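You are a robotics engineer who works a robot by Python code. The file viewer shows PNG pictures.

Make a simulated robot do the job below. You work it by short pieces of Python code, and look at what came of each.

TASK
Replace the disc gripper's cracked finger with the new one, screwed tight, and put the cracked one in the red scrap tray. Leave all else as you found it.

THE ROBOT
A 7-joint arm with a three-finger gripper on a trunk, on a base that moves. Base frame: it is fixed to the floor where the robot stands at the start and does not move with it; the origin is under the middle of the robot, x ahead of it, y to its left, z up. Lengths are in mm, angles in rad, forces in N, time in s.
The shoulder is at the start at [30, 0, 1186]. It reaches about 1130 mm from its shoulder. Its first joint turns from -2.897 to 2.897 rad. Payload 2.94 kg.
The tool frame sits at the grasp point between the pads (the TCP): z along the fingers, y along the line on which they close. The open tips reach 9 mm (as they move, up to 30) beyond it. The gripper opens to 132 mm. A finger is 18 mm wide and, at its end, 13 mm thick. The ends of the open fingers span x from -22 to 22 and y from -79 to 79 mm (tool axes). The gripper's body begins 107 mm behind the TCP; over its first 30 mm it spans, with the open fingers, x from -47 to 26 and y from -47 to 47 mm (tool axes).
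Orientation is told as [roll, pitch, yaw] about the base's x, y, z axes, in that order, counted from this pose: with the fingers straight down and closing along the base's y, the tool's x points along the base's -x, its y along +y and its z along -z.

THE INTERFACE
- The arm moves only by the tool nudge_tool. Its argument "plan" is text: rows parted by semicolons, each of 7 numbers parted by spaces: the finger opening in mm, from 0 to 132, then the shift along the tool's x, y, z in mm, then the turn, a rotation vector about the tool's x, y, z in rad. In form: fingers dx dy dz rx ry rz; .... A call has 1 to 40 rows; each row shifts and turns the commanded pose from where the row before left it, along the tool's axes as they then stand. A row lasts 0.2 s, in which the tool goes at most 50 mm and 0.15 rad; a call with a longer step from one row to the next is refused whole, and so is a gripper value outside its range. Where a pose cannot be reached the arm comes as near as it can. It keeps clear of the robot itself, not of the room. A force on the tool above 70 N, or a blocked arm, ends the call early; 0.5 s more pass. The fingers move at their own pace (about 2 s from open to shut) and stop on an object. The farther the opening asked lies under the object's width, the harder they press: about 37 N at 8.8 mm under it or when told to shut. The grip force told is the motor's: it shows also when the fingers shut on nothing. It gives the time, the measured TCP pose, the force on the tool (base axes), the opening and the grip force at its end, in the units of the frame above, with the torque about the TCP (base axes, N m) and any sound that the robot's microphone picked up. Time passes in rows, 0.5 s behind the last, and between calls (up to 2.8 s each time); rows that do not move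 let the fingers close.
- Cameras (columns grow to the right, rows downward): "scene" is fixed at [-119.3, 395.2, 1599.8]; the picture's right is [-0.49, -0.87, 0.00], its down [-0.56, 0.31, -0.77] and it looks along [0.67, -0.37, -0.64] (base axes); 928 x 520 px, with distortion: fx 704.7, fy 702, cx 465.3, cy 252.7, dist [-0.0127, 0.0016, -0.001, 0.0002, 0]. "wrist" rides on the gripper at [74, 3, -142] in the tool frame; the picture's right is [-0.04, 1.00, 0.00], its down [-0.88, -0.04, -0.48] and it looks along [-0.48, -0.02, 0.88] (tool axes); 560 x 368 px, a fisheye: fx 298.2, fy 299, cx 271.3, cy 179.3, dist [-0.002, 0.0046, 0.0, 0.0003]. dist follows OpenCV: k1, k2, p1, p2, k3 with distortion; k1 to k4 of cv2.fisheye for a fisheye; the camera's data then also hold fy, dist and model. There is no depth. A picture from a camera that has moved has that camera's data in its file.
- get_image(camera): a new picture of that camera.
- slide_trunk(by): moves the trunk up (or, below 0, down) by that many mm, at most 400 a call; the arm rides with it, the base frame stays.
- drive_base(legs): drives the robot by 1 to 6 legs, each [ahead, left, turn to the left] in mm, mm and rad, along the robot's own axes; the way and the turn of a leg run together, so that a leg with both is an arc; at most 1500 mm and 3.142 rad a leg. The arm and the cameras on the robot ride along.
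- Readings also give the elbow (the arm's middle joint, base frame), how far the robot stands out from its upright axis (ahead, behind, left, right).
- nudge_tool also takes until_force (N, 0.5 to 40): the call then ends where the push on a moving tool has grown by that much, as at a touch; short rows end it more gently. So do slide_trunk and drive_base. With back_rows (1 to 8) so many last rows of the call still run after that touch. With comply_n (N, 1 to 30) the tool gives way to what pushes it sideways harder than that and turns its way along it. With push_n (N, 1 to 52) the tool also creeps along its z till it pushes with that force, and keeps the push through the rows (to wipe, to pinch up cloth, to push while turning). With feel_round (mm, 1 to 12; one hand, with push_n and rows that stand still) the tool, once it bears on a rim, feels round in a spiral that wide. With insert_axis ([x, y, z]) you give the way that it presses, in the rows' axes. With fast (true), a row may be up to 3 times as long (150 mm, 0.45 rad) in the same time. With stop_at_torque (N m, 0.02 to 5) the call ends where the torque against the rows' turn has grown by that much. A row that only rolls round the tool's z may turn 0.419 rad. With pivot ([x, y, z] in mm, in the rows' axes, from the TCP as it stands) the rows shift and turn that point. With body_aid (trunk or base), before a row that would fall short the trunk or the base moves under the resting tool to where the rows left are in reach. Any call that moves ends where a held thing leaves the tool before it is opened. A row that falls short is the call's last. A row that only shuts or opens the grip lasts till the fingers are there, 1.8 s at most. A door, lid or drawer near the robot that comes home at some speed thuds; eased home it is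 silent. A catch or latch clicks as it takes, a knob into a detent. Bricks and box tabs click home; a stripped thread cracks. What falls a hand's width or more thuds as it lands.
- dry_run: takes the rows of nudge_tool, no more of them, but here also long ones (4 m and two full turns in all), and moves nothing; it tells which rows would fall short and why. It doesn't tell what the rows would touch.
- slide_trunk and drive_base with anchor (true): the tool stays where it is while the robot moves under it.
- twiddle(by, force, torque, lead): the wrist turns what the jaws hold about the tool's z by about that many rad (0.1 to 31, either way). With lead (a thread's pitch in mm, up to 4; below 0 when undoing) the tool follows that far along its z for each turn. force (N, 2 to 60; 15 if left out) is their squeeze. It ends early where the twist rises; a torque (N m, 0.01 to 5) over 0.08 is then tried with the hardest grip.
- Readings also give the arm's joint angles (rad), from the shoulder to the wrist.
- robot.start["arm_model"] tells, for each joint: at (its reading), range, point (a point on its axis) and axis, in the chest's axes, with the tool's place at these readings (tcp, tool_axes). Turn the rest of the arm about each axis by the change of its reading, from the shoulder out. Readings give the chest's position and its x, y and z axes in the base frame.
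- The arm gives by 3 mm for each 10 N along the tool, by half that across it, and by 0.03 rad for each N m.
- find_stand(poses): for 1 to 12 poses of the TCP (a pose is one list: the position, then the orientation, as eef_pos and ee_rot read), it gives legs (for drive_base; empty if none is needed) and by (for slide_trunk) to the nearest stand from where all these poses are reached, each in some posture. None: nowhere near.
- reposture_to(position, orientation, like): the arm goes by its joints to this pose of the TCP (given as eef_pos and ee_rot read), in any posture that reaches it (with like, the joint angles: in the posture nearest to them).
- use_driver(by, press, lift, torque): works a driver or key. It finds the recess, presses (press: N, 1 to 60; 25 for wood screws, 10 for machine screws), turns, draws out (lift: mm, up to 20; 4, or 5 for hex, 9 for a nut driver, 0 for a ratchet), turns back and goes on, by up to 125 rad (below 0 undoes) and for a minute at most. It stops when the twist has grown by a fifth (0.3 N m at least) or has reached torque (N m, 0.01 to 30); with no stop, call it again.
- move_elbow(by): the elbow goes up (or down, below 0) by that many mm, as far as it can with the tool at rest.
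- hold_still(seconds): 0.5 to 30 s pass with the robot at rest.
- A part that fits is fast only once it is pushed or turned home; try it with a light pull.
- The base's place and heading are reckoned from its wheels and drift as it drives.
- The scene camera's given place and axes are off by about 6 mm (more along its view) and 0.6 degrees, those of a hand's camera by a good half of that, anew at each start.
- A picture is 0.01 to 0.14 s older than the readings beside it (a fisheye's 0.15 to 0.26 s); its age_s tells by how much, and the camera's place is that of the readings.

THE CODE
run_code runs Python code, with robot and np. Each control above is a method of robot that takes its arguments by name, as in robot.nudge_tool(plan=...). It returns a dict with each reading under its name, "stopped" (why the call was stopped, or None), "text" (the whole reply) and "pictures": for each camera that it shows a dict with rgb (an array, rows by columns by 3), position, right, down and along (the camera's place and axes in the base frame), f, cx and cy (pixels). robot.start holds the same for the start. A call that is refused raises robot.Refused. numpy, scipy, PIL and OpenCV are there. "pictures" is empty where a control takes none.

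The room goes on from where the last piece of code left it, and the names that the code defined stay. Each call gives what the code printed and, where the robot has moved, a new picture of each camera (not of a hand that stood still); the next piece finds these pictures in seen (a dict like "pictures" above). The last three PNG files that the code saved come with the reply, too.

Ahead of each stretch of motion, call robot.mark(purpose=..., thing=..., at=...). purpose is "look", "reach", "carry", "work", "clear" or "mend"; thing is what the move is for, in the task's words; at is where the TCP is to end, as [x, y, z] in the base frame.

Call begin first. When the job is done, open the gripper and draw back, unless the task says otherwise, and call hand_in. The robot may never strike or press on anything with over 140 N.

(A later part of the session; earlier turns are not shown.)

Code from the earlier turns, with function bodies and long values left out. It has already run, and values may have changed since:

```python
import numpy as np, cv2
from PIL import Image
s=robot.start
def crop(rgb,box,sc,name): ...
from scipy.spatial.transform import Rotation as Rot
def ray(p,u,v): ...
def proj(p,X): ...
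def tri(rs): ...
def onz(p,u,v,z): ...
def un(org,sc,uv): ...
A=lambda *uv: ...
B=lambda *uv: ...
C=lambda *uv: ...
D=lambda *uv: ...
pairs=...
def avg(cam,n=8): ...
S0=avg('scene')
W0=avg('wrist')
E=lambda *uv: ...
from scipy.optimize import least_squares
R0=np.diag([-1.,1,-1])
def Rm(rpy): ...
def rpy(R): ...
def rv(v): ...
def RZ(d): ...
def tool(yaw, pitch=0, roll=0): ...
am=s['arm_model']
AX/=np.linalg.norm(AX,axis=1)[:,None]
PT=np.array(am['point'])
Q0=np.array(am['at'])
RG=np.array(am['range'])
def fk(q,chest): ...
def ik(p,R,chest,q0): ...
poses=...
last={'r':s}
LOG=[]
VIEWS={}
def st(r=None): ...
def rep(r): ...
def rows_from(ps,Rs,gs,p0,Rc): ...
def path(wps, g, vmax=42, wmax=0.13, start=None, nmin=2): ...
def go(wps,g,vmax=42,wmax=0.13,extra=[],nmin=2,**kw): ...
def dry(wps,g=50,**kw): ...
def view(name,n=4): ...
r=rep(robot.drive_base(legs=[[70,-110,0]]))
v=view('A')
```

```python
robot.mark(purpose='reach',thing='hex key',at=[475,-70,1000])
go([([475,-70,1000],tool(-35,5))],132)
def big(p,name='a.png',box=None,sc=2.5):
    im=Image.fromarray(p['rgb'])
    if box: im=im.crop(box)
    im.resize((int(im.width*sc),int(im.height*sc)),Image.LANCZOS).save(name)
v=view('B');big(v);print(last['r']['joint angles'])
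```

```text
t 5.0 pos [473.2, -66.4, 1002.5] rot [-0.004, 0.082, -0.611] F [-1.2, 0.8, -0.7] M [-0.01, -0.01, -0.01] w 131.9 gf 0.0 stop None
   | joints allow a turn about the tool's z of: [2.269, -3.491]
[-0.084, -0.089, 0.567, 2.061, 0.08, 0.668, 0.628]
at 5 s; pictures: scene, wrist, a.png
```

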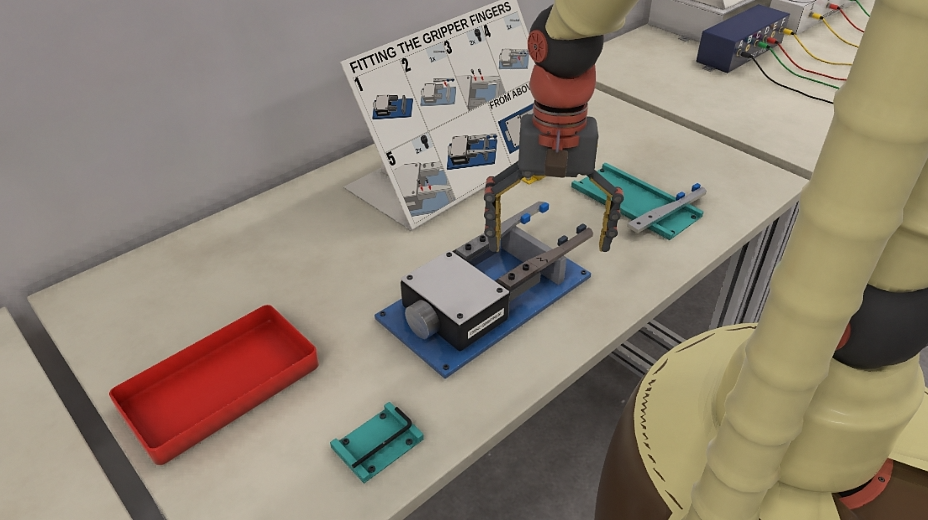

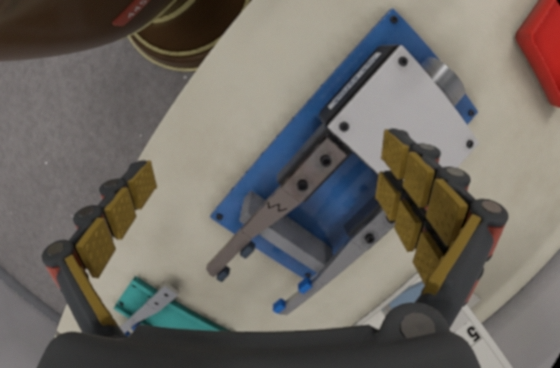

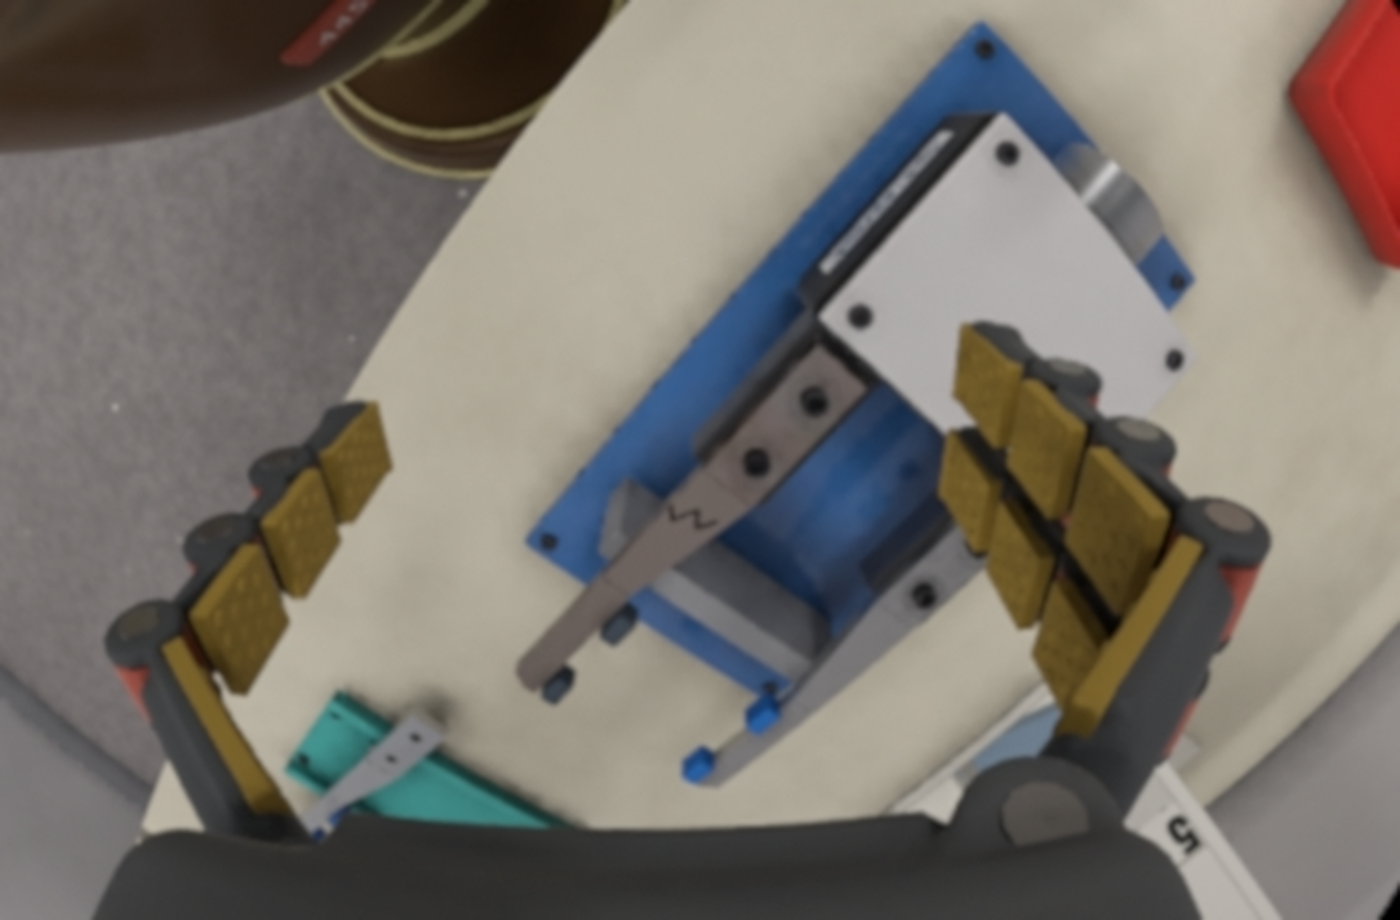

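```python
Rk=tool(-76,20)
pk=np.array([386,228,848.])-Rk[:,2]*95
print(pk)
robot.mark(purpose='reach',thing='hex key',at=list(pk))
go([([430,110,985],tool(-60,14)),(pk,Rk)],36)
v=view('C');big(v);print(last['r']['joint angles'])
```

```text
[393.86 196.47 937.27]
t 7.2 pos [394.8, 192.4, 936.1] rot [-0.003, 0.347, -1.325] F [1.2, 0.5, 0.5] M [0.02, -0.03, 0.01] w 35.9 gf 0.1 stop None
   | joints allow a turn about the tool's z of: [2.094, -4.538]
[-0.597, -0.017, 0.731, 2.011, 0.871, 0.436, 1.119]
at 7 s; pictures: scene, wrist, a.png
```

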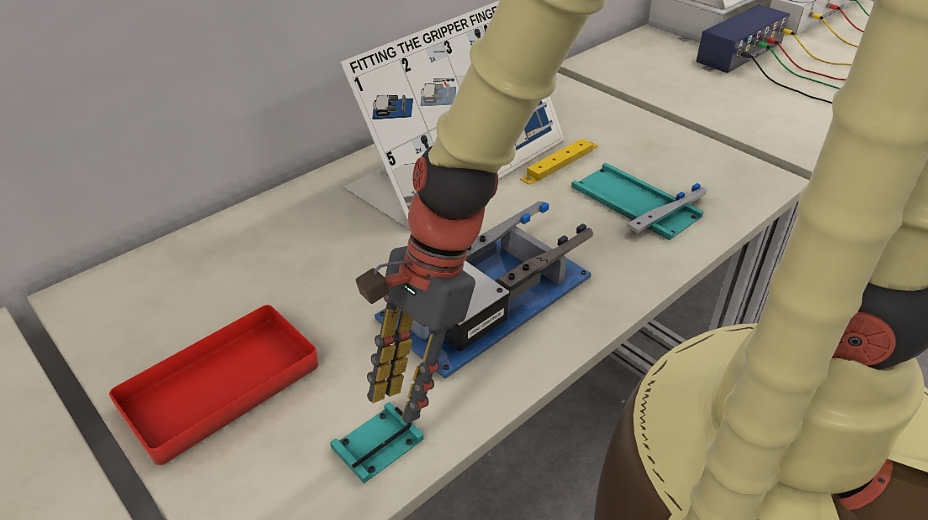

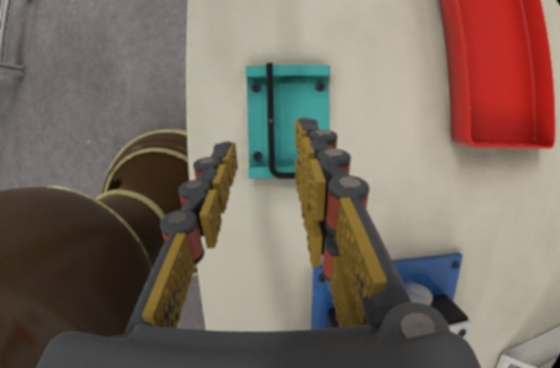

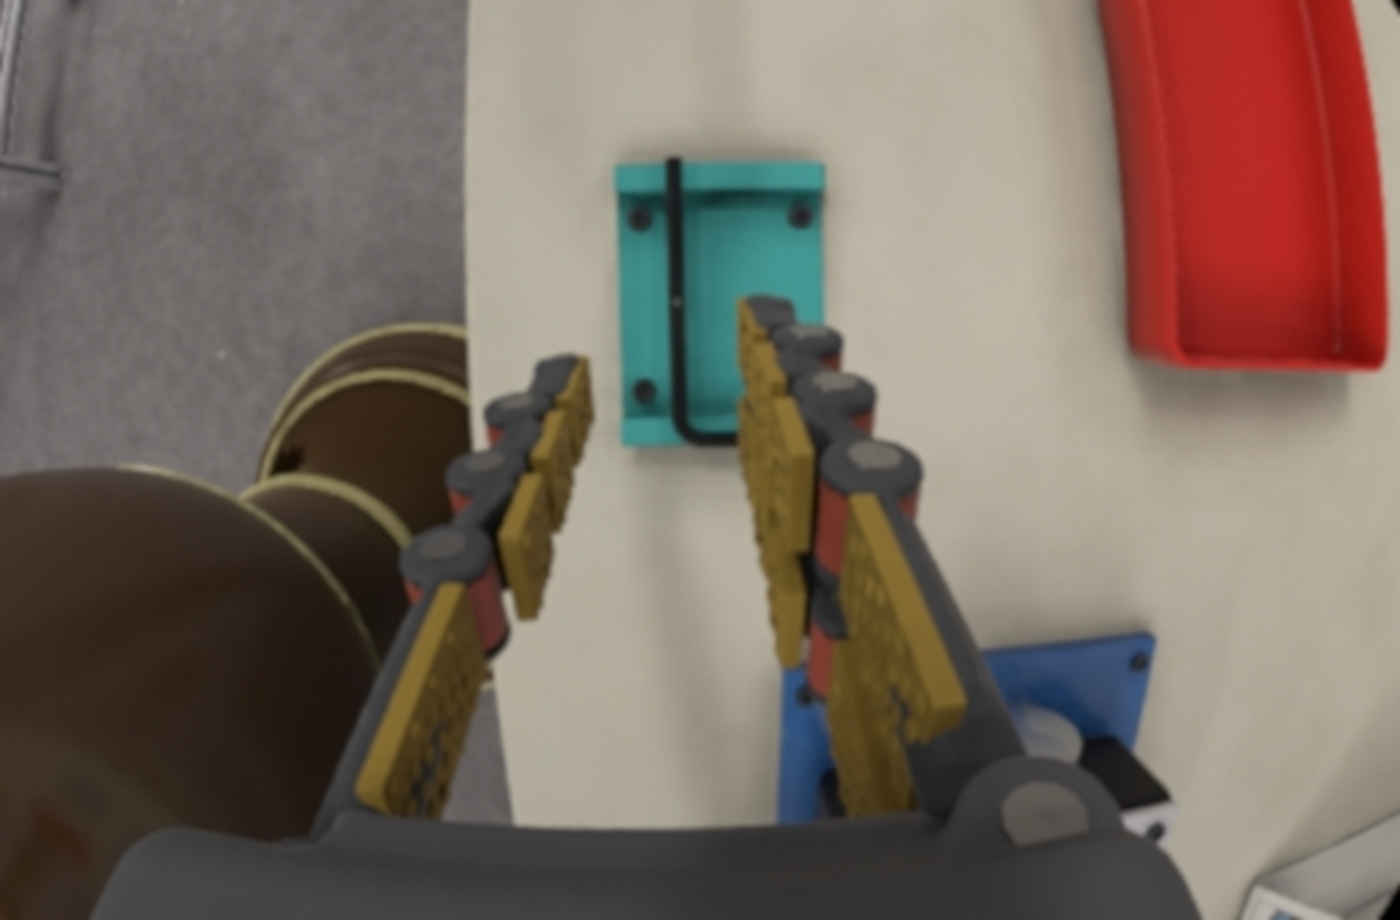

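```python
from scipy import ndimage as ndi
def blob(rgb,uv,r,chan=None):
    # subpixel centre of a dark spot of radius r px
    g=rgb.astype(float).max(2) if chan is None else rgb[...,chan].astype(float)
    u,v=uv
    for it in range(6):
        R=int(r*1.6+4);x0,y0=int(round(u))-R,int(round(v))-R
        if x0<0 or y0<0 or x0+2*R>=g.shape[1] or y0+2*R>=g.shape[0]: return None
        w=g[y0:y0+2*R+1,x0:x0+2*R+1];yy,xx=np.mgrid[y0:y0+2*R+1,x0:x0+2*R+1];d=np.hypot(xx-u,yy-v)
        bg=np.median(w[(d>r*1.15+1.2)&(d<r*1.15+3)]);lo=np.percentile(w[d<max(r,1.5)],25)
        if r<2.6: lo=w[d<max(r,1.5)].min()
        if bg-lo<8: return None
        m=np.clip(((bg-w)/(bg-lo)-0.25)/0.5,0,1)*np.clip(r*1.15+2-d,0,1)
        u,v=(m*xx).sum()/m.sum(),(m*yy).sum()/m.sum()
    return np.array([u,v])
F10=lambda *uv:un((320,395),10,uv)
P0={k:tri([ray(S0,*a),ray(W0,*b)])[0] for k,(a,b) in pairs.items() if not k.startswith('pad')}
P0.update(k1=onz(S0,*F10(628,210),840),k2=onz(S0,*F10(890,468),840),k3=onz(S0,*F10(258,465),840),k4=onz(S0,*F10(517,738),840),
 s1=onz(S0,*C(758,482),903),s2=onz(S0,*C(829,435),903),o1=onz(S0,*C(541,334),903),o2=onz(S0,*C(613,293),903),c4=onz(S0,*C(446,374),904),p3=onz(S0,*C(113,669),845))
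RAD={k:(3.3 if k[0] in 'yn' else 5 if k[0] in 'so' else 4) for k in P0}
OBS={}
def addobs(name,d,sc=2.5,org=(0,0)):
    p=S0 if name=='S' else VIEWS[name]
    for k,uv in d.items():
        uv=un(org,sc,uv) if uv is not None else proj(p if name=='S' and 'CAL' not in globals() else cal(name),P0[k])[0]
        r=RAD[k]*p['f']/np.linalg.norm(P0[k]-p['position'])
        b=blob(p['rgb'],uv,r)
        if b is None or np.linalg.norm(b-uv)>3: print('miss',name,k,uv,b);continue
        OBS[(name,k)]=b
addobs('S',{k:None for k in P0})
addobs('A',dict(nh1=(868,456),nh2=(818,465),r1=(676,423),r2=(784,396),r3=(753,664),r4=(839,646),y1=(889,716),y2=(839,728),y3=(790,739),y4=(740,748),s1=(1317,398),s2=(1286,409),c1=(1349,376),c4=(1324,512),c3=(1388,485),o1=(1296,516)))
addobs('B',dict(s1=(814,401),s2=(756,462),c1=(860,316),c2=(1007,152),c3=(1174,359),p2=(984,49),p3=(1177,282),p1=(548,541),o2=(923,595),nh1=(415,737),nh2=(391,759),r1=(303,760)))
addobs('C',dict(k4=(640,217),k3=(800,217),k2=(645,391),p3=(1139,662),c3=(1155,831)))
for n in 'ABC':
    p=VIEWS[n];Rc=np.array([p['right'],p['down'],p['along']]).T
    print(n,p['R'].T@(p['position']-p['tcp']),(p['R'].T@Rc).T.ravel().round(4).tolist())
```

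```text
miss A c3 (554.9, 193.7) None
miss C c3 (461.7, 332.1) [459.18 336.45]
A [  74.23    3.33 -141.56] [-0.0429, 0.9991, 0.0001, -0.8792, -0.0376, -0.4749, -0.4745, -0.0204, 0.88]
B [  75.65    2.63 -141.89] [-0.0422, 0.9991, -0.0007, -0.8795, -0.0375, -0.4744, -0.4741, -0.0194, 0.8803]
C [  75.43    2.82 -142.77] [-0.0412, 0.9991, 0.0007, -0.8796, -0.0359, -0.4742, -0.4738, -0.0202, 0.8804]
at 7 s; pictures: none, as the robot has not moved
```

```python
def camR(p):
    M=np.array([p['right'],p['down'],p['along']]).T;U,_,Vt=np.linalg.svd(M);return U@Vt
for rr in (s,last['r']):
    p=rr['pictures']['wrist'];t,R=st(rr);print(R.T@(p['position']-t),(R.T@camR(p)).T.ravel().round(4).tolist(),p['position'])
print(VIEWS['C']['position'],[robot.get_image(camera='wrist')['pictures']['wrist']['position'] for i in range(2)])
print(robot.get_image(camera='wrist')['text'])
```

```text
[  75.09    4.26 -143.74] [-0.042, 0.9991, 0.0029, -0.8778, -0.0355, -0.4778, -0.4773, -0.0226, 0.8785] [ 296.5 -330.4 1232.5]
Traceback (most recent call last):
  File "code10", line 5, in <module>
    p=rr['pictures']['wrist'];t,R=st(rr);print(R.T@(p['position']-t),(R.T@camR(p)).T.ravel().round(4).tolist(),p['position'])
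      ~~~~~~~~~~~~~~^^^^^^^^^
KeyError: 'wrist'
at 7 s; pictures: none, as the robot has not moved
```

```python
print(last['r']['pictures'].keys(),seen['wrist']['position'] if 'wrist' in seen else None)
print(VIEWS['C']['position'],[robot.get_image(camera='wrist')['pictures']['wrist']['position'] for i in range(2)])
print(robot.get_image(camera='wrist')['text'])
def adj(p,d):
    q=dict(p);Rc=camR(p);q['position']=np.array(p['position'])+Rc@d[:3];Rc=Rc@rv(d[3:]);q['right'],q['down'],q['along']=Rc.T;return q
CAL={'w':np.zeros(6),'s':np.zeros(6),'v':{}}
def cal(n,own=True):
    if n=='S': return adj(S0,CAL['s'])
    p=adj(VIEWS[n],CAL['w'])
    return adj(p,CAL['v'][n]) if own and n in CAL['v'] else p
def ba(sp=0.5,sr=0.0015,show=True):
    ks=sorted({k for _,k in OBS if sum(1 for (n,j) in OBS if j==k)>=2});ns=sorted({n for n,_ in OBS if n!='S'})
    ob={n:[k for k in ks if (n,k) in OBS] for n in ns+['S']}
    def f(x,det=False):
        P=dict(zip(ks,x[12+6*len(ns):].reshape(-1,3)));res=[x[:3]/3,x[3:6]/0.006,x[6:9]/8,x[9:12]/0.012];dd={}
        for i,n in enumerate(ns+['S']):
            if n=='S': p=adj(S0,x[6:12])
            else:
                d=x[12+6*i:18+6*i];p=adj(adj(VIEWS[n],x[:6]),d);res+=[d[:3]/sp,d[3:]/sr]
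            if not ob[n]: continue
            e=proj(p,[P[k] for k in ob[n]])-np.array([OBS[(n,k)] for k in ob[n]]);res.append(e.ravel()/0.25);dd[n]=dict(zip(ob[n],e))
        return dd if det else np.concatenate(res)
    x0=np.r_[CAL['w'],CAL['s'],np.concatenate([CAL['v'].get(n,np.zeros(6)) for n in ns]),np.concatenate([P0[k] for k in ks])]
    r=least_squares(f,x0,loss='soft_l1',f_scale=1.5,x_scale='jac');x=r.x
    CAL['w'],CAL['s']=x[:6],x[6:12];CAL['v']={n:x[12+6*i:18+6*i] for i,n in enumerate(ns)}
    P0.update(zip(ks,x[12+6*len(ns):].reshape(-1,3)))
    cov=np.linalg.inv(r.jac.T@r.jac);sd=np.sqrt(np.diag(cov))
    print('w',x[:3],x[3:6]*1e3,'sd',sd[:3],sd[3:6]*1e3,'\ns',x[6:9],x[9:12]*1e3)
    for n,d in f(x,True).items():
        print(n,'rms %.2f'%np.sqrt(np.mean(np.square(list(d.values())))),{k:e.round(1).tolist() for k,e in d.items() if abs(e).max()>.6},*(() if n=='S' else (CAL['v'][n][:3],CAL['v'][n][3:]*1e3)))
    if show:
        for i,k in enumerate(ks): print(k,P0[k],sd[12+6*len(ns)+3*i:][:3])
ba()
```

```text
dict_keys([]) [ 392.5  214.9 1096. ]
[ 392.5  214.9 1096. ] [array([ 392.5,  214.9, 1096. ]), array([ 392.5,  214.9, 1096. ])]
taken
w [ 3.27  1.36 -0.01] [ 3.24  9.01 -1.28] sd [2.17 2.05 2.71] [4.8  3.62 3.77] 
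s [ 7.38 -8.79 15.58] [-3.83 -5.15 12.29]
A rms 0.14 {} [-0.01 -0.04 -0.28] [-0.58  0.64 -1.53]
B rms 0.18 {'r1': [-0.0, -0.8]} [0.2  0.1  0.16] [ 0.82 -0.09  1.55]
C rms 0.11 {} [-0.11 -0.03  0.11] [-0.01 -0.13 -0.09]
S rms 0.15 {}
c1 [506.58 -10.39 912.32] [1.56 1.94 3.25]
c2 [489.23  63.43 913.  ] [1.6  1.92 3.23]
c3 [594.23  88.45 913.31] [1.59 1.67 3.43]
c4 [611.89  14.26 911.82] [1.48 1.65 3.43]
k2 [386.11 194.25 845.1 ] [2.05 2.27 3.35]
k3 [424.16 265.59 847.48] [2.1  2.24 3.44]
k4 [372.51 253.44 847.27] [2.18 2.36 3.32]
nh1 [ 579.43 -333.11  857.45] [1.76 2.04 3.62]
nh2 [ 584.2  -362.9   856.81] [1.81 2.04 3.72]
o1 [611.23 -18.38 913.16] [1.47 1.66 3.4 ]
o2 [617.91 -47.5  913.21] [1.84 1.78 3.61]
p1 [ 529.88 -180.87  851.34] [1.75 2.35 3.58]
p2 [463.47 101.01 855.21] [1.71 2.12 3.37]
p3 [601.02 133.91 855.59] [1.63 1.79 3.61]
r1 [ 562.08 -446.3   841.03] [2.02 2.15 4.07]
r2 [ 544.81 -381.69  843.53] [1.95 2.15 3.81]
r3 [ 757.67 -398.46  842.42] [2.11 1.86 4.29]
r4 [ 741.19 -334.07  844.67] [1.92 1.79 4.07]
s1 [521.86 -39.66 913.35] [1.54 1.93 3.24]
s2 [528.86 -68.86 912.58] [1.53 1.95 3.21]
y1 [ 812.72 -289.08  854.58] [1.94 1.64 4.14]
y2 [ 822.75 -327.99  853.65] [2.07 1.69 4.25]
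y3 [ 831.9  -366.92  853.16] [2.21 1.74 4.36]
y4 [ 840.85 -405.87  852.78] [2.36 1.81 4.49]
at 7 s; pictures: none, as the robot has not moved
```

```python
big(VIEWS['B'],'a.png',(365,120,445,230),10)
big(VIEWS['B'],'b.png',(95,150,175,250),10)
big(VIEWS['C'],'c.png',(205,55,340,200),8)
```

```text
at 7 s; pictures: a.png, b.png, c.png
```

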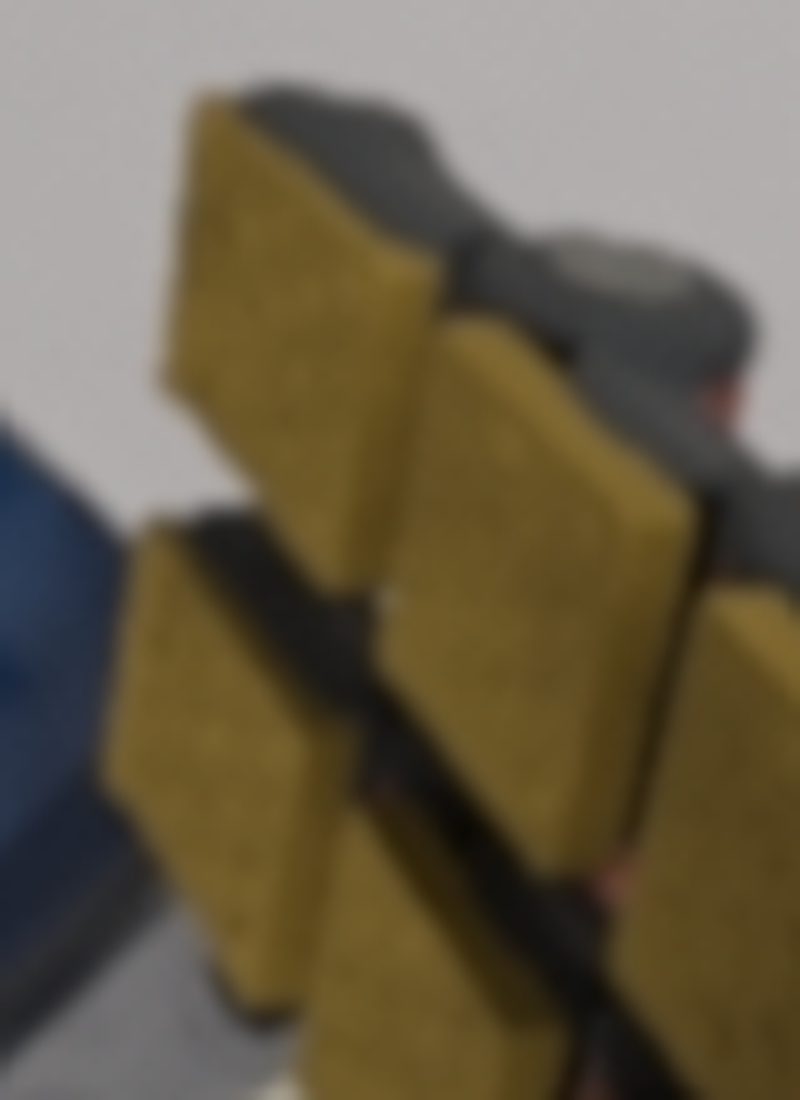

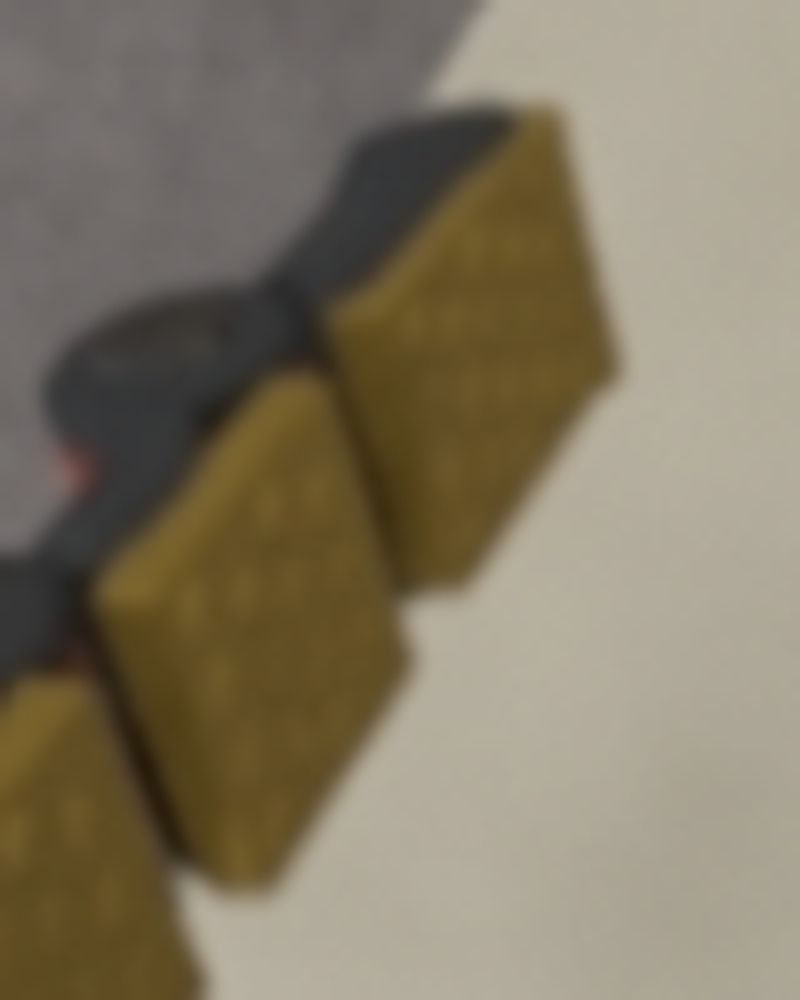

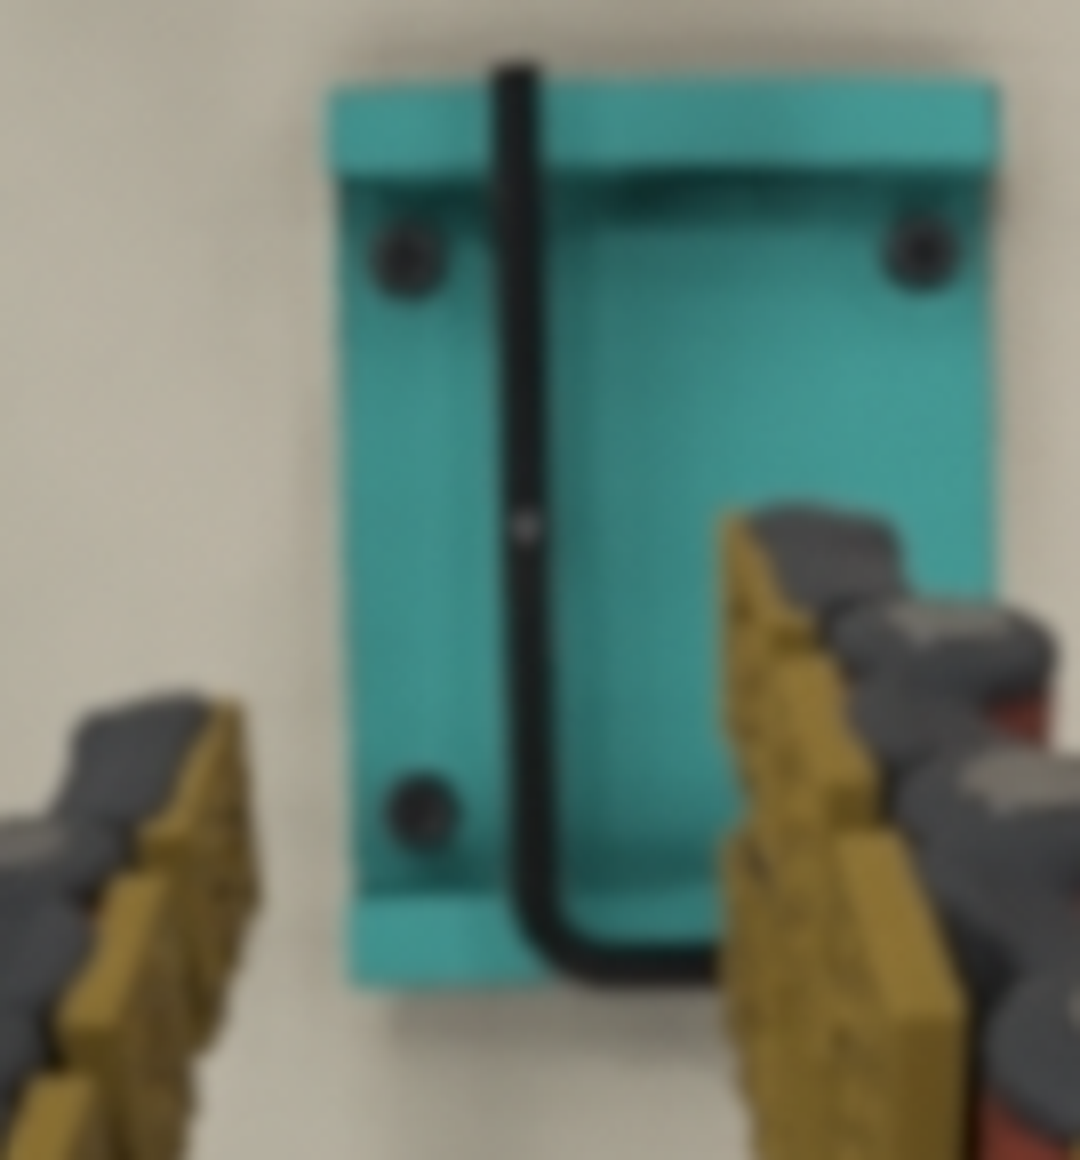

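```python
def mount():
    L=[(st(s)[0],st(s)[1],s['pictures']['wrist'])]+[(v['tcp'],v['R'],v) for v in VIEWS.values() if v.get('free',True)]
    t=np.mean([R.T@(p['position']-t) for t,R,p in L],0);R=Rot.from_matrix([R.T@camR(p) for t,R,p in L]).mean().as_matrix();return t,R
MT,MR=mount();MT=(MT*4+np.array([74,3,-142])*4)/8;print(MT,MR.T)
def toolcam(w=None):
    p={k:W0[k] for k in('f','fy','cx','cy','dist','model')};p['position']=MT;p['right'],p['down'],p['along']=MR.T
    return adj(p,CAL['w'] if w is None else w)
def ony(p,uv,y):
    o,d=ray(p,*uv);return o+d*(y-o[1])/d[1]
pads=[(un((365,120),10,(197,92)),66),(un((365,120),10,(160,385)),66),(un((365,120),10,(145,518)),66),(un((365,120),10,(100,785)),66),(un((95,150),10,(560,100)),-66),(un((95,150),10,(625,375)),-66),
(un((205,55),8,(722,512)),18),(un((205,55),8,(243,700)),-18),(un((205,55),8,(262,900)),-18)]
for w in (np.zeros(6),CAL['w']):
    print([ony(toolcam(w),uv,y).round(1).tolist() for uv,y in pads])
```

```text
[  74.55    3.13 -142.24] [[-0.04  1.    0.  ]
 [-0.88 -0.04 -0.48]
 [-0.47 -0.02  0.88]]
[[20.4, 66.0, 14.3], [1.5, 66.0, 14.9], [-7.3, 66.0, 14.6], [-27.3, 66.0, 15.7], [13.4, -66.0, -1.1], [-3.9, -66.0, -1.1], [8.6, 18.0, 74.9], [20.0, -18.0, 0.4], [5.9, -18.0, -0.0]]
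[[23.7, 66.0, 2.0], [6.3, 66.0, 2.4], [-1.8, 66.0, 2.0], [-20.1, 66.0, 2.8], [8.0, -66.0, 8.5], [-10.7, -66.0, 8.8], [28.1, 18.0, 7.4], [6.4, -18.0, 33.2], [-11.2, -18.0, 33.3]]
at 7 s; pictures: none, as the robot has not moved
```

```python
PADX=[(22,66,0),(4,66,0),(-4,66,0),(-22,66,0),(9,-66,0),(-9,-66,0),(22,18,1),(9,-18,1),(-9,-18,1)]
LEVEL=[['c1','c2','c3','c4'],['p1','p2','p3'],['y1','y2','y3','y4'],['r1','r2','r3','r4'],['k1','k2','k3','k4'],['s1','s2','o1','o2'],['nh1','nh2']]
CAL['z']=np.array([9,28.])
def ba(sp=0.5,sr=0.0015,show=True):
    ks=sorted({k for _,k in OBS if sum(1 for (n,j) in OBS if j==k)>=2});ns=sorted({n for n,_ in OBS if n!='S'})
    ob={n:[k for k in ks if (n,k) in OBS] for n in ns+['S']};o=14+6*len(ns)
    def f(x,det=False):
        P=dict(zip(ks,x[o:].reshape(-1,3)));res=[x[:3]/3,x[3:6]/0.006,x[6:9]/8,x[9:12]/0.012,[(x[12]-9)/0.5]];dd={}
        for i,n in enumerate(ns+['S']):
            if n=='S': p=adj(S0,x[6:12])
            else:
                d=x[14+6*i:20+6*i];p=adj(adj(VIEWS[n],x[:6]),d);res+=[d[:3]/sp,d[3:]/sr]
            if not ob[n]: continue
            e=proj(p,[P[k] for k in ob[n]])-np.array([OBS[(n,k)] for k in ob[n]]);res.append(e.ravel()/0.2);dd[n]=dict(zip(ob[n],e))
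        e=proj(toolcam(x[:6]),[(a,b,x[12+c]) for a,b,c in PADX])-np.array([uv for uv,_ in pads]);res.append(e.ravel()/0.8)
        if det: print('pads',e.round(1).tolist(),x[12:14])
        for g in LEVEL:
            z=np.array([P[k][2] for k in g if k in P]);res.append((z-z.mean())/0.4)
        return dd if det else np.concatenate(res)
    x0=np.r_[CAL['w'],CAL['s'],CAL['z'],np.concatenate([CAL['v'].get(n,np.zeros(6)) for n in ns]),np.concatenate([P0[k] for k in ks])]
    r=least_squares(f,x0,loss='soft_l1',f_scale=1.5,x_scale='jac');x=r.x
    CAL['w'],CAL['s'],CAL['z']=x[:6],x[6:12],x[12:14];CAL['v']={n:x[14+6*i:20+6*i] for i,n in enumerate(ns)}
    P0.update(zip(ks,x[o:].reshape(-1,3)))
    cov=np.linalg.inv(r.jac.T@r.jac);sd=np.sqrt(np.diag(cov))
    print('w',x[:3],x[3:6]*1e3,'sd',sd[:3],sd[3:6]*1e3,'\ns',x[6:9],x[9:12]*1e3)
    for n,d in f(x,True).items():
        print(n,'rms %.2f'%np.sqrt(np.mean(np.square(list(d.values())))),{k:e.round(1).tolist() for k,e in d.items() if abs(e).max()>.6},*(() if n=='S' else (CAL['v'][n][:3],CAL['v'][n][3:]*1e3)))
    for i,k in enumerate(ks):
        if show is True or (show and k in show): print(k,P0[k],sd[o+3*i:][:3])
ba()
G=lambda *uv:un((205,55),8,uv)
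for k,a,b in [('tip',F10(330,716),G(516,66)),('spec',F10(640,480),G(526,525)),('railA out near',F10(432,835),G(328,92)),('railA in near',F10(490,795),G(332,180)),('railA out far',F10(98,478),G(1000,84)),('railA in far',F10(160,432),G(997,166)),('railB in near',F10(978,435),G(350,898)),('railB out near',F10(1036,395),G(352,986))]:
    print(k,*tri([ray(cal('S'),*a),ray(cal('C'),*b)]))
```

```text
w [ 2.93 -0.77  3.02] [-3.04  4.17 -3.33] sd [0.49 0.56 0.69] [2.8  2.42 1.88] 
s [ 5.39 -2.82 13.04] [-0.61 -2.67  5.9 ]
pads [[-0.3, 0.3], [-0.1, 0.9], [-0.3, 0.0], [0.2, -0.4], [-0.2, -0.5], [-0.4, -0.8], [-0.3, 0.0], [0.4, -0.7], [0.6, 0.9]] [ 8.83 29.21]
A rms 0.15 {} [-0.01 -0.22 -0.69] [-0.27  1.74 -2.71]
B rms 0.15 {'r1': [-0.2, -0.6]} [0.68 0.28 0.31] [ 0.44 -0.69  1.79]
C rms 0.14 {} [-0.21  0.09  0.2 ] [-0.57 -0.06 -0.53]
S rms 0.21 {'r1': [-0.1, -0.6], 'r4': [0.0, 0.7]}
c1 [507.13 -12.02 907.43] [0.63 0.58 1.24]
c2 [489.7   62.19 907.44] [0.63 0.61 1.23]
c3 [595.54  87.49 907.36] [0.8  0.67 1.25]
c4 [612.71  13.19 907.22] [0.83 0.68 1.29]
k2 [384.32 193.69 840.97] [0.64 0.71 1.53]
k3 [422.61 265.46 841.57] [0.68 0.78 1.51]
k4 [370.61 253.15 841.62] [0.7  0.77 1.47]
nh1 [ 579.69 -335.56  856.3 ] [0.84 0.77 1.32]
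nh2 [ 584.32 -365.23  856.15] [0.88 0.8  1.34]
o1 [612.14 -19.6  908.66] [0.82 0.68 1.26]
o2 [619.33 -49.33 908.51] [0.9  0.67 1.26]
p1 [ 530.15 -183.3   848.6 ] [0.87 1.02 1.31]
p2 [463.92  99.51 848.78] [0.72 0.67 1.28]
p3 [602.46 132.74 848.74] [0.9  0.73 1.31]
r1 [ 561.89 -448.24  842.07] [0.96 0.9  1.53]
r2 [ 545.2  -384.11  842.52] [1.   0.82 1.49]
r3 [ 758.12 -400.34  842.25] [1.42 1.02 1.55]
r4 [ 742.27 -336.1   842.62] [1.23 0.94 1.53]
s1 [522.47 -41.42 908.73] [0.64 0.59 1.22]
s2 [529.4  -70.73 908.45] [0.65 0.61 1.21]
y1 [ 814.14 -290.85  852.67] [1.35 0.98 1.61]
y2 [ 823.83 -329.73  852.47] [1.42 1.02 1.63]
y3 [ 832.84 -368.65  852.43] [1.5  1.07 1.65]
y4 [ 841.7  -407.57  852.44] [1.59 1.12 1.67]
tip [377.67 271.82 852.24] [0.1, 0.1]
spec [388.72 225.8  854.33] [0.1, 0.1]
railA out near [359.06 266.52 848.1 ] [0.4, 0.4]
railA in near [361.44 257.85 846.74] [0.6, 0.6]
railA out far [427.   283.07 847.01] [0.3, 0.3]
railA in far [428.25 273.94 848.79] [0.5, 0.5]
railB in near [378.75 184.64 847.38] [0.1, 0.1]
railB out near [380.77 175.57 847.04] [0.0, 0.0]
at 7 s; pictures: none, as the robot has not moved
```

```python
def tpose(n,own=True):
    p=cal(n,own);tc=toolcam();R=camR(p)@camR(tc).T;return p['position']-R@tc['position'],R
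pc,Rc=tpose('C');print(pc,rpy(Rc),st()[0])
a1=onz(cal('C'),*G(516,66),851.5);a2=onz(cal('C'),*G(535,880),851.5);a3=onz(cal('C'),*G(680,964),851.5)
kd=(a2-a1)/np.linalg.norm(a2-a1);print(a1,a2,kd,'long arm to short axis',(a3-a1)@kd,np.degrees(np.arctan2(kd[1],kd[0])))
KEY0=dict(tip=a1,dir=kd)
yawk=np.degrees(np.arctan2(kd[1],kd[0]));Rk=tool(yawk,18)
edge=a1+kd*58.0;edge[2]=840+22*np.sin(np.radians(18))
pg=edge-Rk[:,2]*29.7;print(pg)
def gofrom(start,wps,g,vmax=42,wmax=0.13,extra=[],nmin=2,**kw):
    return rep(robot.nudge_tool(plan=';'.join(path(wps,g,vmax,wmax,start=start,nmin=nmin)+extra),**kw))
robot.mark(purpose='reach',thing='hex key',at=list(pg))
gofrom((pc,Rc),[(pg+[0,0,12],Rk)],22,vmax=25)
v=view('D');big(v,'a.png',(170,30,400,230),5);big(v['scene'],'b.png',(320,370,440,490),8)
print(tpose('D')[0],pg+[0,0,12])
```

```text
[394.19 192.92 936.7 ] [-0.    0.35 -1.32] [394.8 192.4 936.1]
[377.59 271.92 851.5 ] [397.06 190.9  851.5 ] [ 0.23 -0.97  0.  ] long arm to short axis 92.233369992918 -76.483529779507
[393.29 206.61 875.04]
t 8.2 pos [392.8, 207.5, 887.7] rot [-0.002, 0.319, -1.334] F [0.4, -1.5, 1.0] M [-0.02, 0.02, 0.02] w 22.1 gf 0.0 stop None
   | joints allow a turn about the tool's z of: [2.443, -4.538]
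[391.78 205.92 887.03] [393.29 206.61 887.04]
at 8 s; pictures: scene, wrist, a.png, b.png
```

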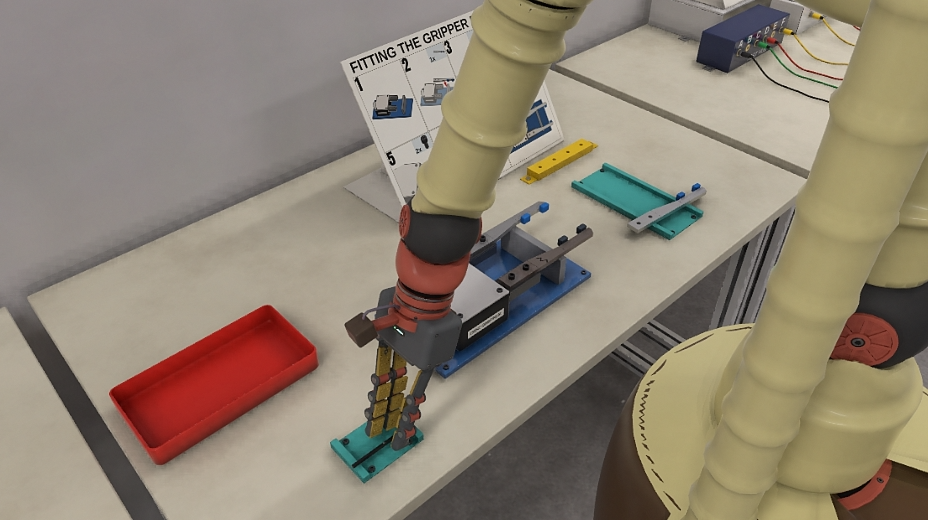

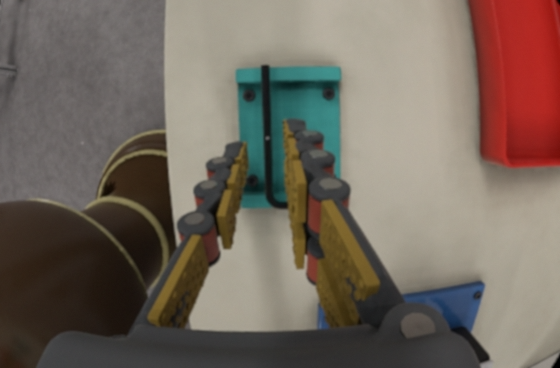

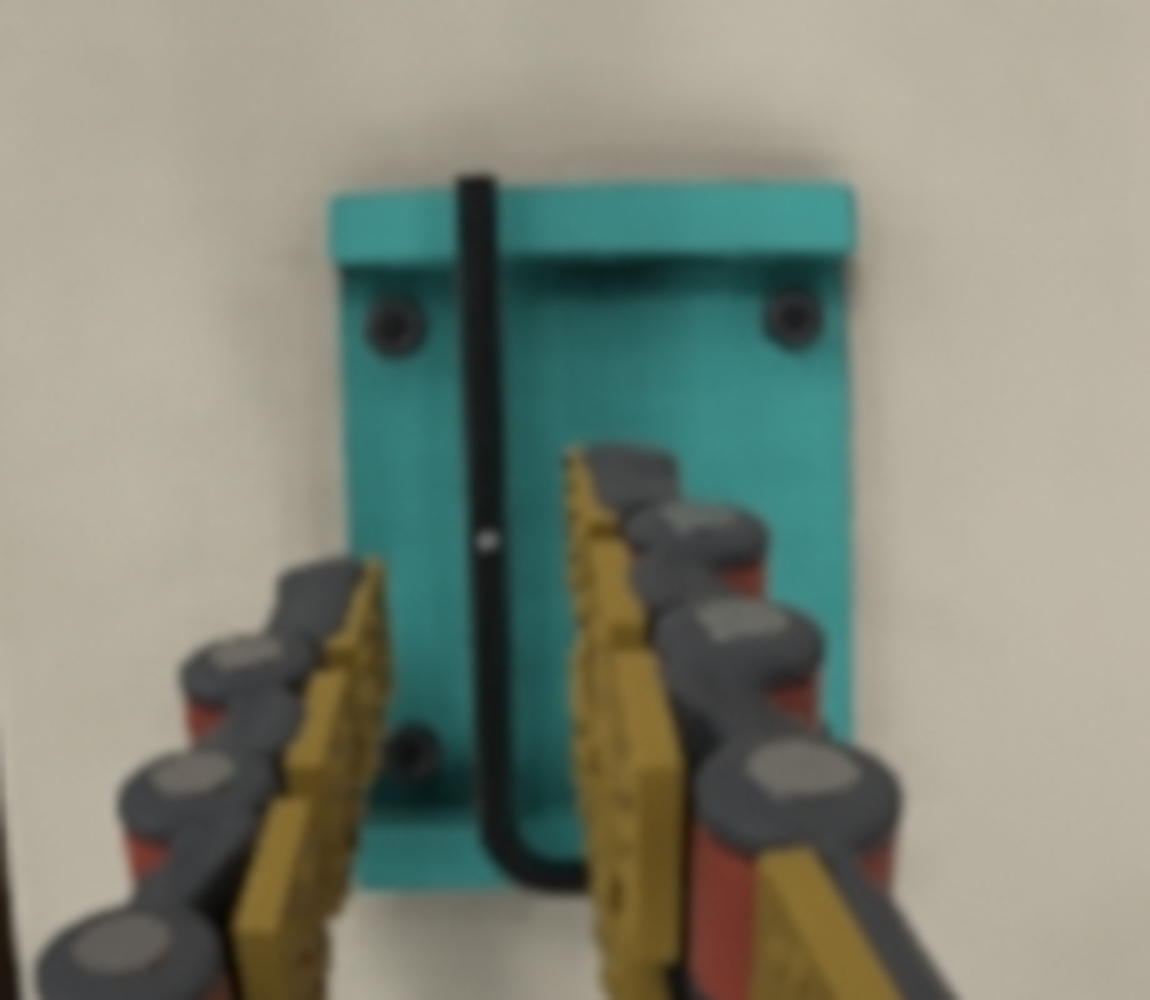

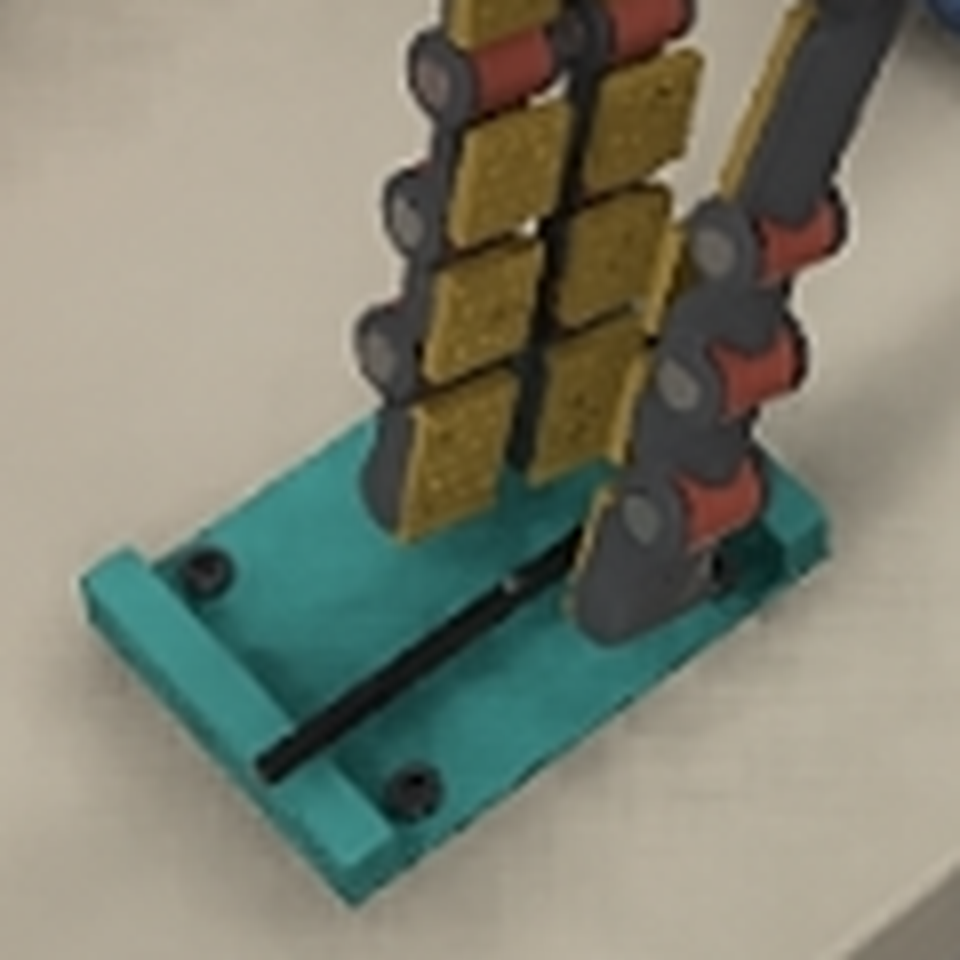

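```python
addobs('D',dict(k4=(396,326),k3=(793,318),k2=(412,750)),5,(170,30));addobs('D',dict(p3=(477,296)),1)
ba(show=['k2','k3','k4'])
pc,Rc=tpose('D');b1=onz(cal('D'),*un((170,30),5,(476,179)),851.5);b2=onz(cal('D'),*un((170,30),5,(495,800)),851.5)
print('key in tool',Rc.T@(b1-pc),Rc.T@(b2-pc))
def row(g,dw=(0,0,0),w=(0,0,0),R=None):
    R=st()[1] if R is None else R
    return '%.1f %.3f %.3f %.3f %.5f %.5f %.5f'%(g,*(R.T@np.array(dw,float)),*(R.T@np.array(w,float)))
yo=(Rc.T@(b1*.3+b2*.7-pc))[1];print(yo)
rows=[row(22,Rc[:,1]*yo+[0,0,-4],R=Rc),row(22,[0,0,-3.5],R=Rc)]+[row(22,[0,0,-1],R=Rc)]*8+[row(22,[0,0,1.5],R=Rc)]
r=rep(robot.nudge_tool(plan=';'.join(rows),until_force=3,back_rows=1))
v=view('E');print(tpose('E')[0]);big(v,'a.png',(170,30,400,230),5);big(v['scene'],'b.png',(320,370,440,490),8)
```

```text
miss D k3 (328.2, 93.2) [327.96  89.73]
miss D k2 (252.0, 179.6) [252.47 183.94]
w [ 2.97 -0.79  3.  ] [-3.22  4.01 -4.21] sd [0.5  0.56 0.69] [2.77 2.46 1.82] 
s [ 5.38 -2.26 14.73] [-0.04 -2.09  5.32]
pads [[-0.3, 0.4], [-0.1, 0.9], [-0.3, 0.1], [0.2, -0.3], [-0.2, -0.6], [-0.4, -0.9], [-0.2, 0.1], [0.4, -0.7], [0.6, 0.9]] [ 8.84 29.17]
A rms 0.15 {} [ 0.03 -0.21 -0.69] [-0.12  2.01 -2.41]
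B rms 0.15 {'r1': [-0.2, -0.6]} [0.4  0.29 0.34] [ 0.48 -1.2   1.97]
C rms 0.14 {} [-0.33  0.6   0.51] [-1.63 -0.66  0.41]
D rms 0.06 {} [ 0.19 -0.56 -0.3 ] [ 0.67  0.86 -1.61]
S rms 0.20 {'r1': [-0.1, -0.6], 'r4': [0.0, 0.7]}
k2 [384.24 192.83 841.09] [0.53 0.65 1.44]
k3 [422.47 264.48 841.68] [0.55 0.7  1.42]
k4 [370.59 252.21 841.71] [0.55 0.67 1.37]
key in tool [50.97  1.22 54.56] [-25.51   0.8   29.13]
0.9259650488578363
t 10.6 pos [394.4, 208.7, 877.7] rot [-0.002, 0.319, -1.334] F [0.6, -0.8, 0.2] M [0.02, -0.02, 0.02] w 22.1 gf 0.1 stop None
   | joints allow a turn about the tool's z of: [2.443, -4.538]
   | a touch in row 7; it went on from row 11
[392.33 207.64 878.81]
at 11 s; pictures: scene, wrist, a.png, b.png
```

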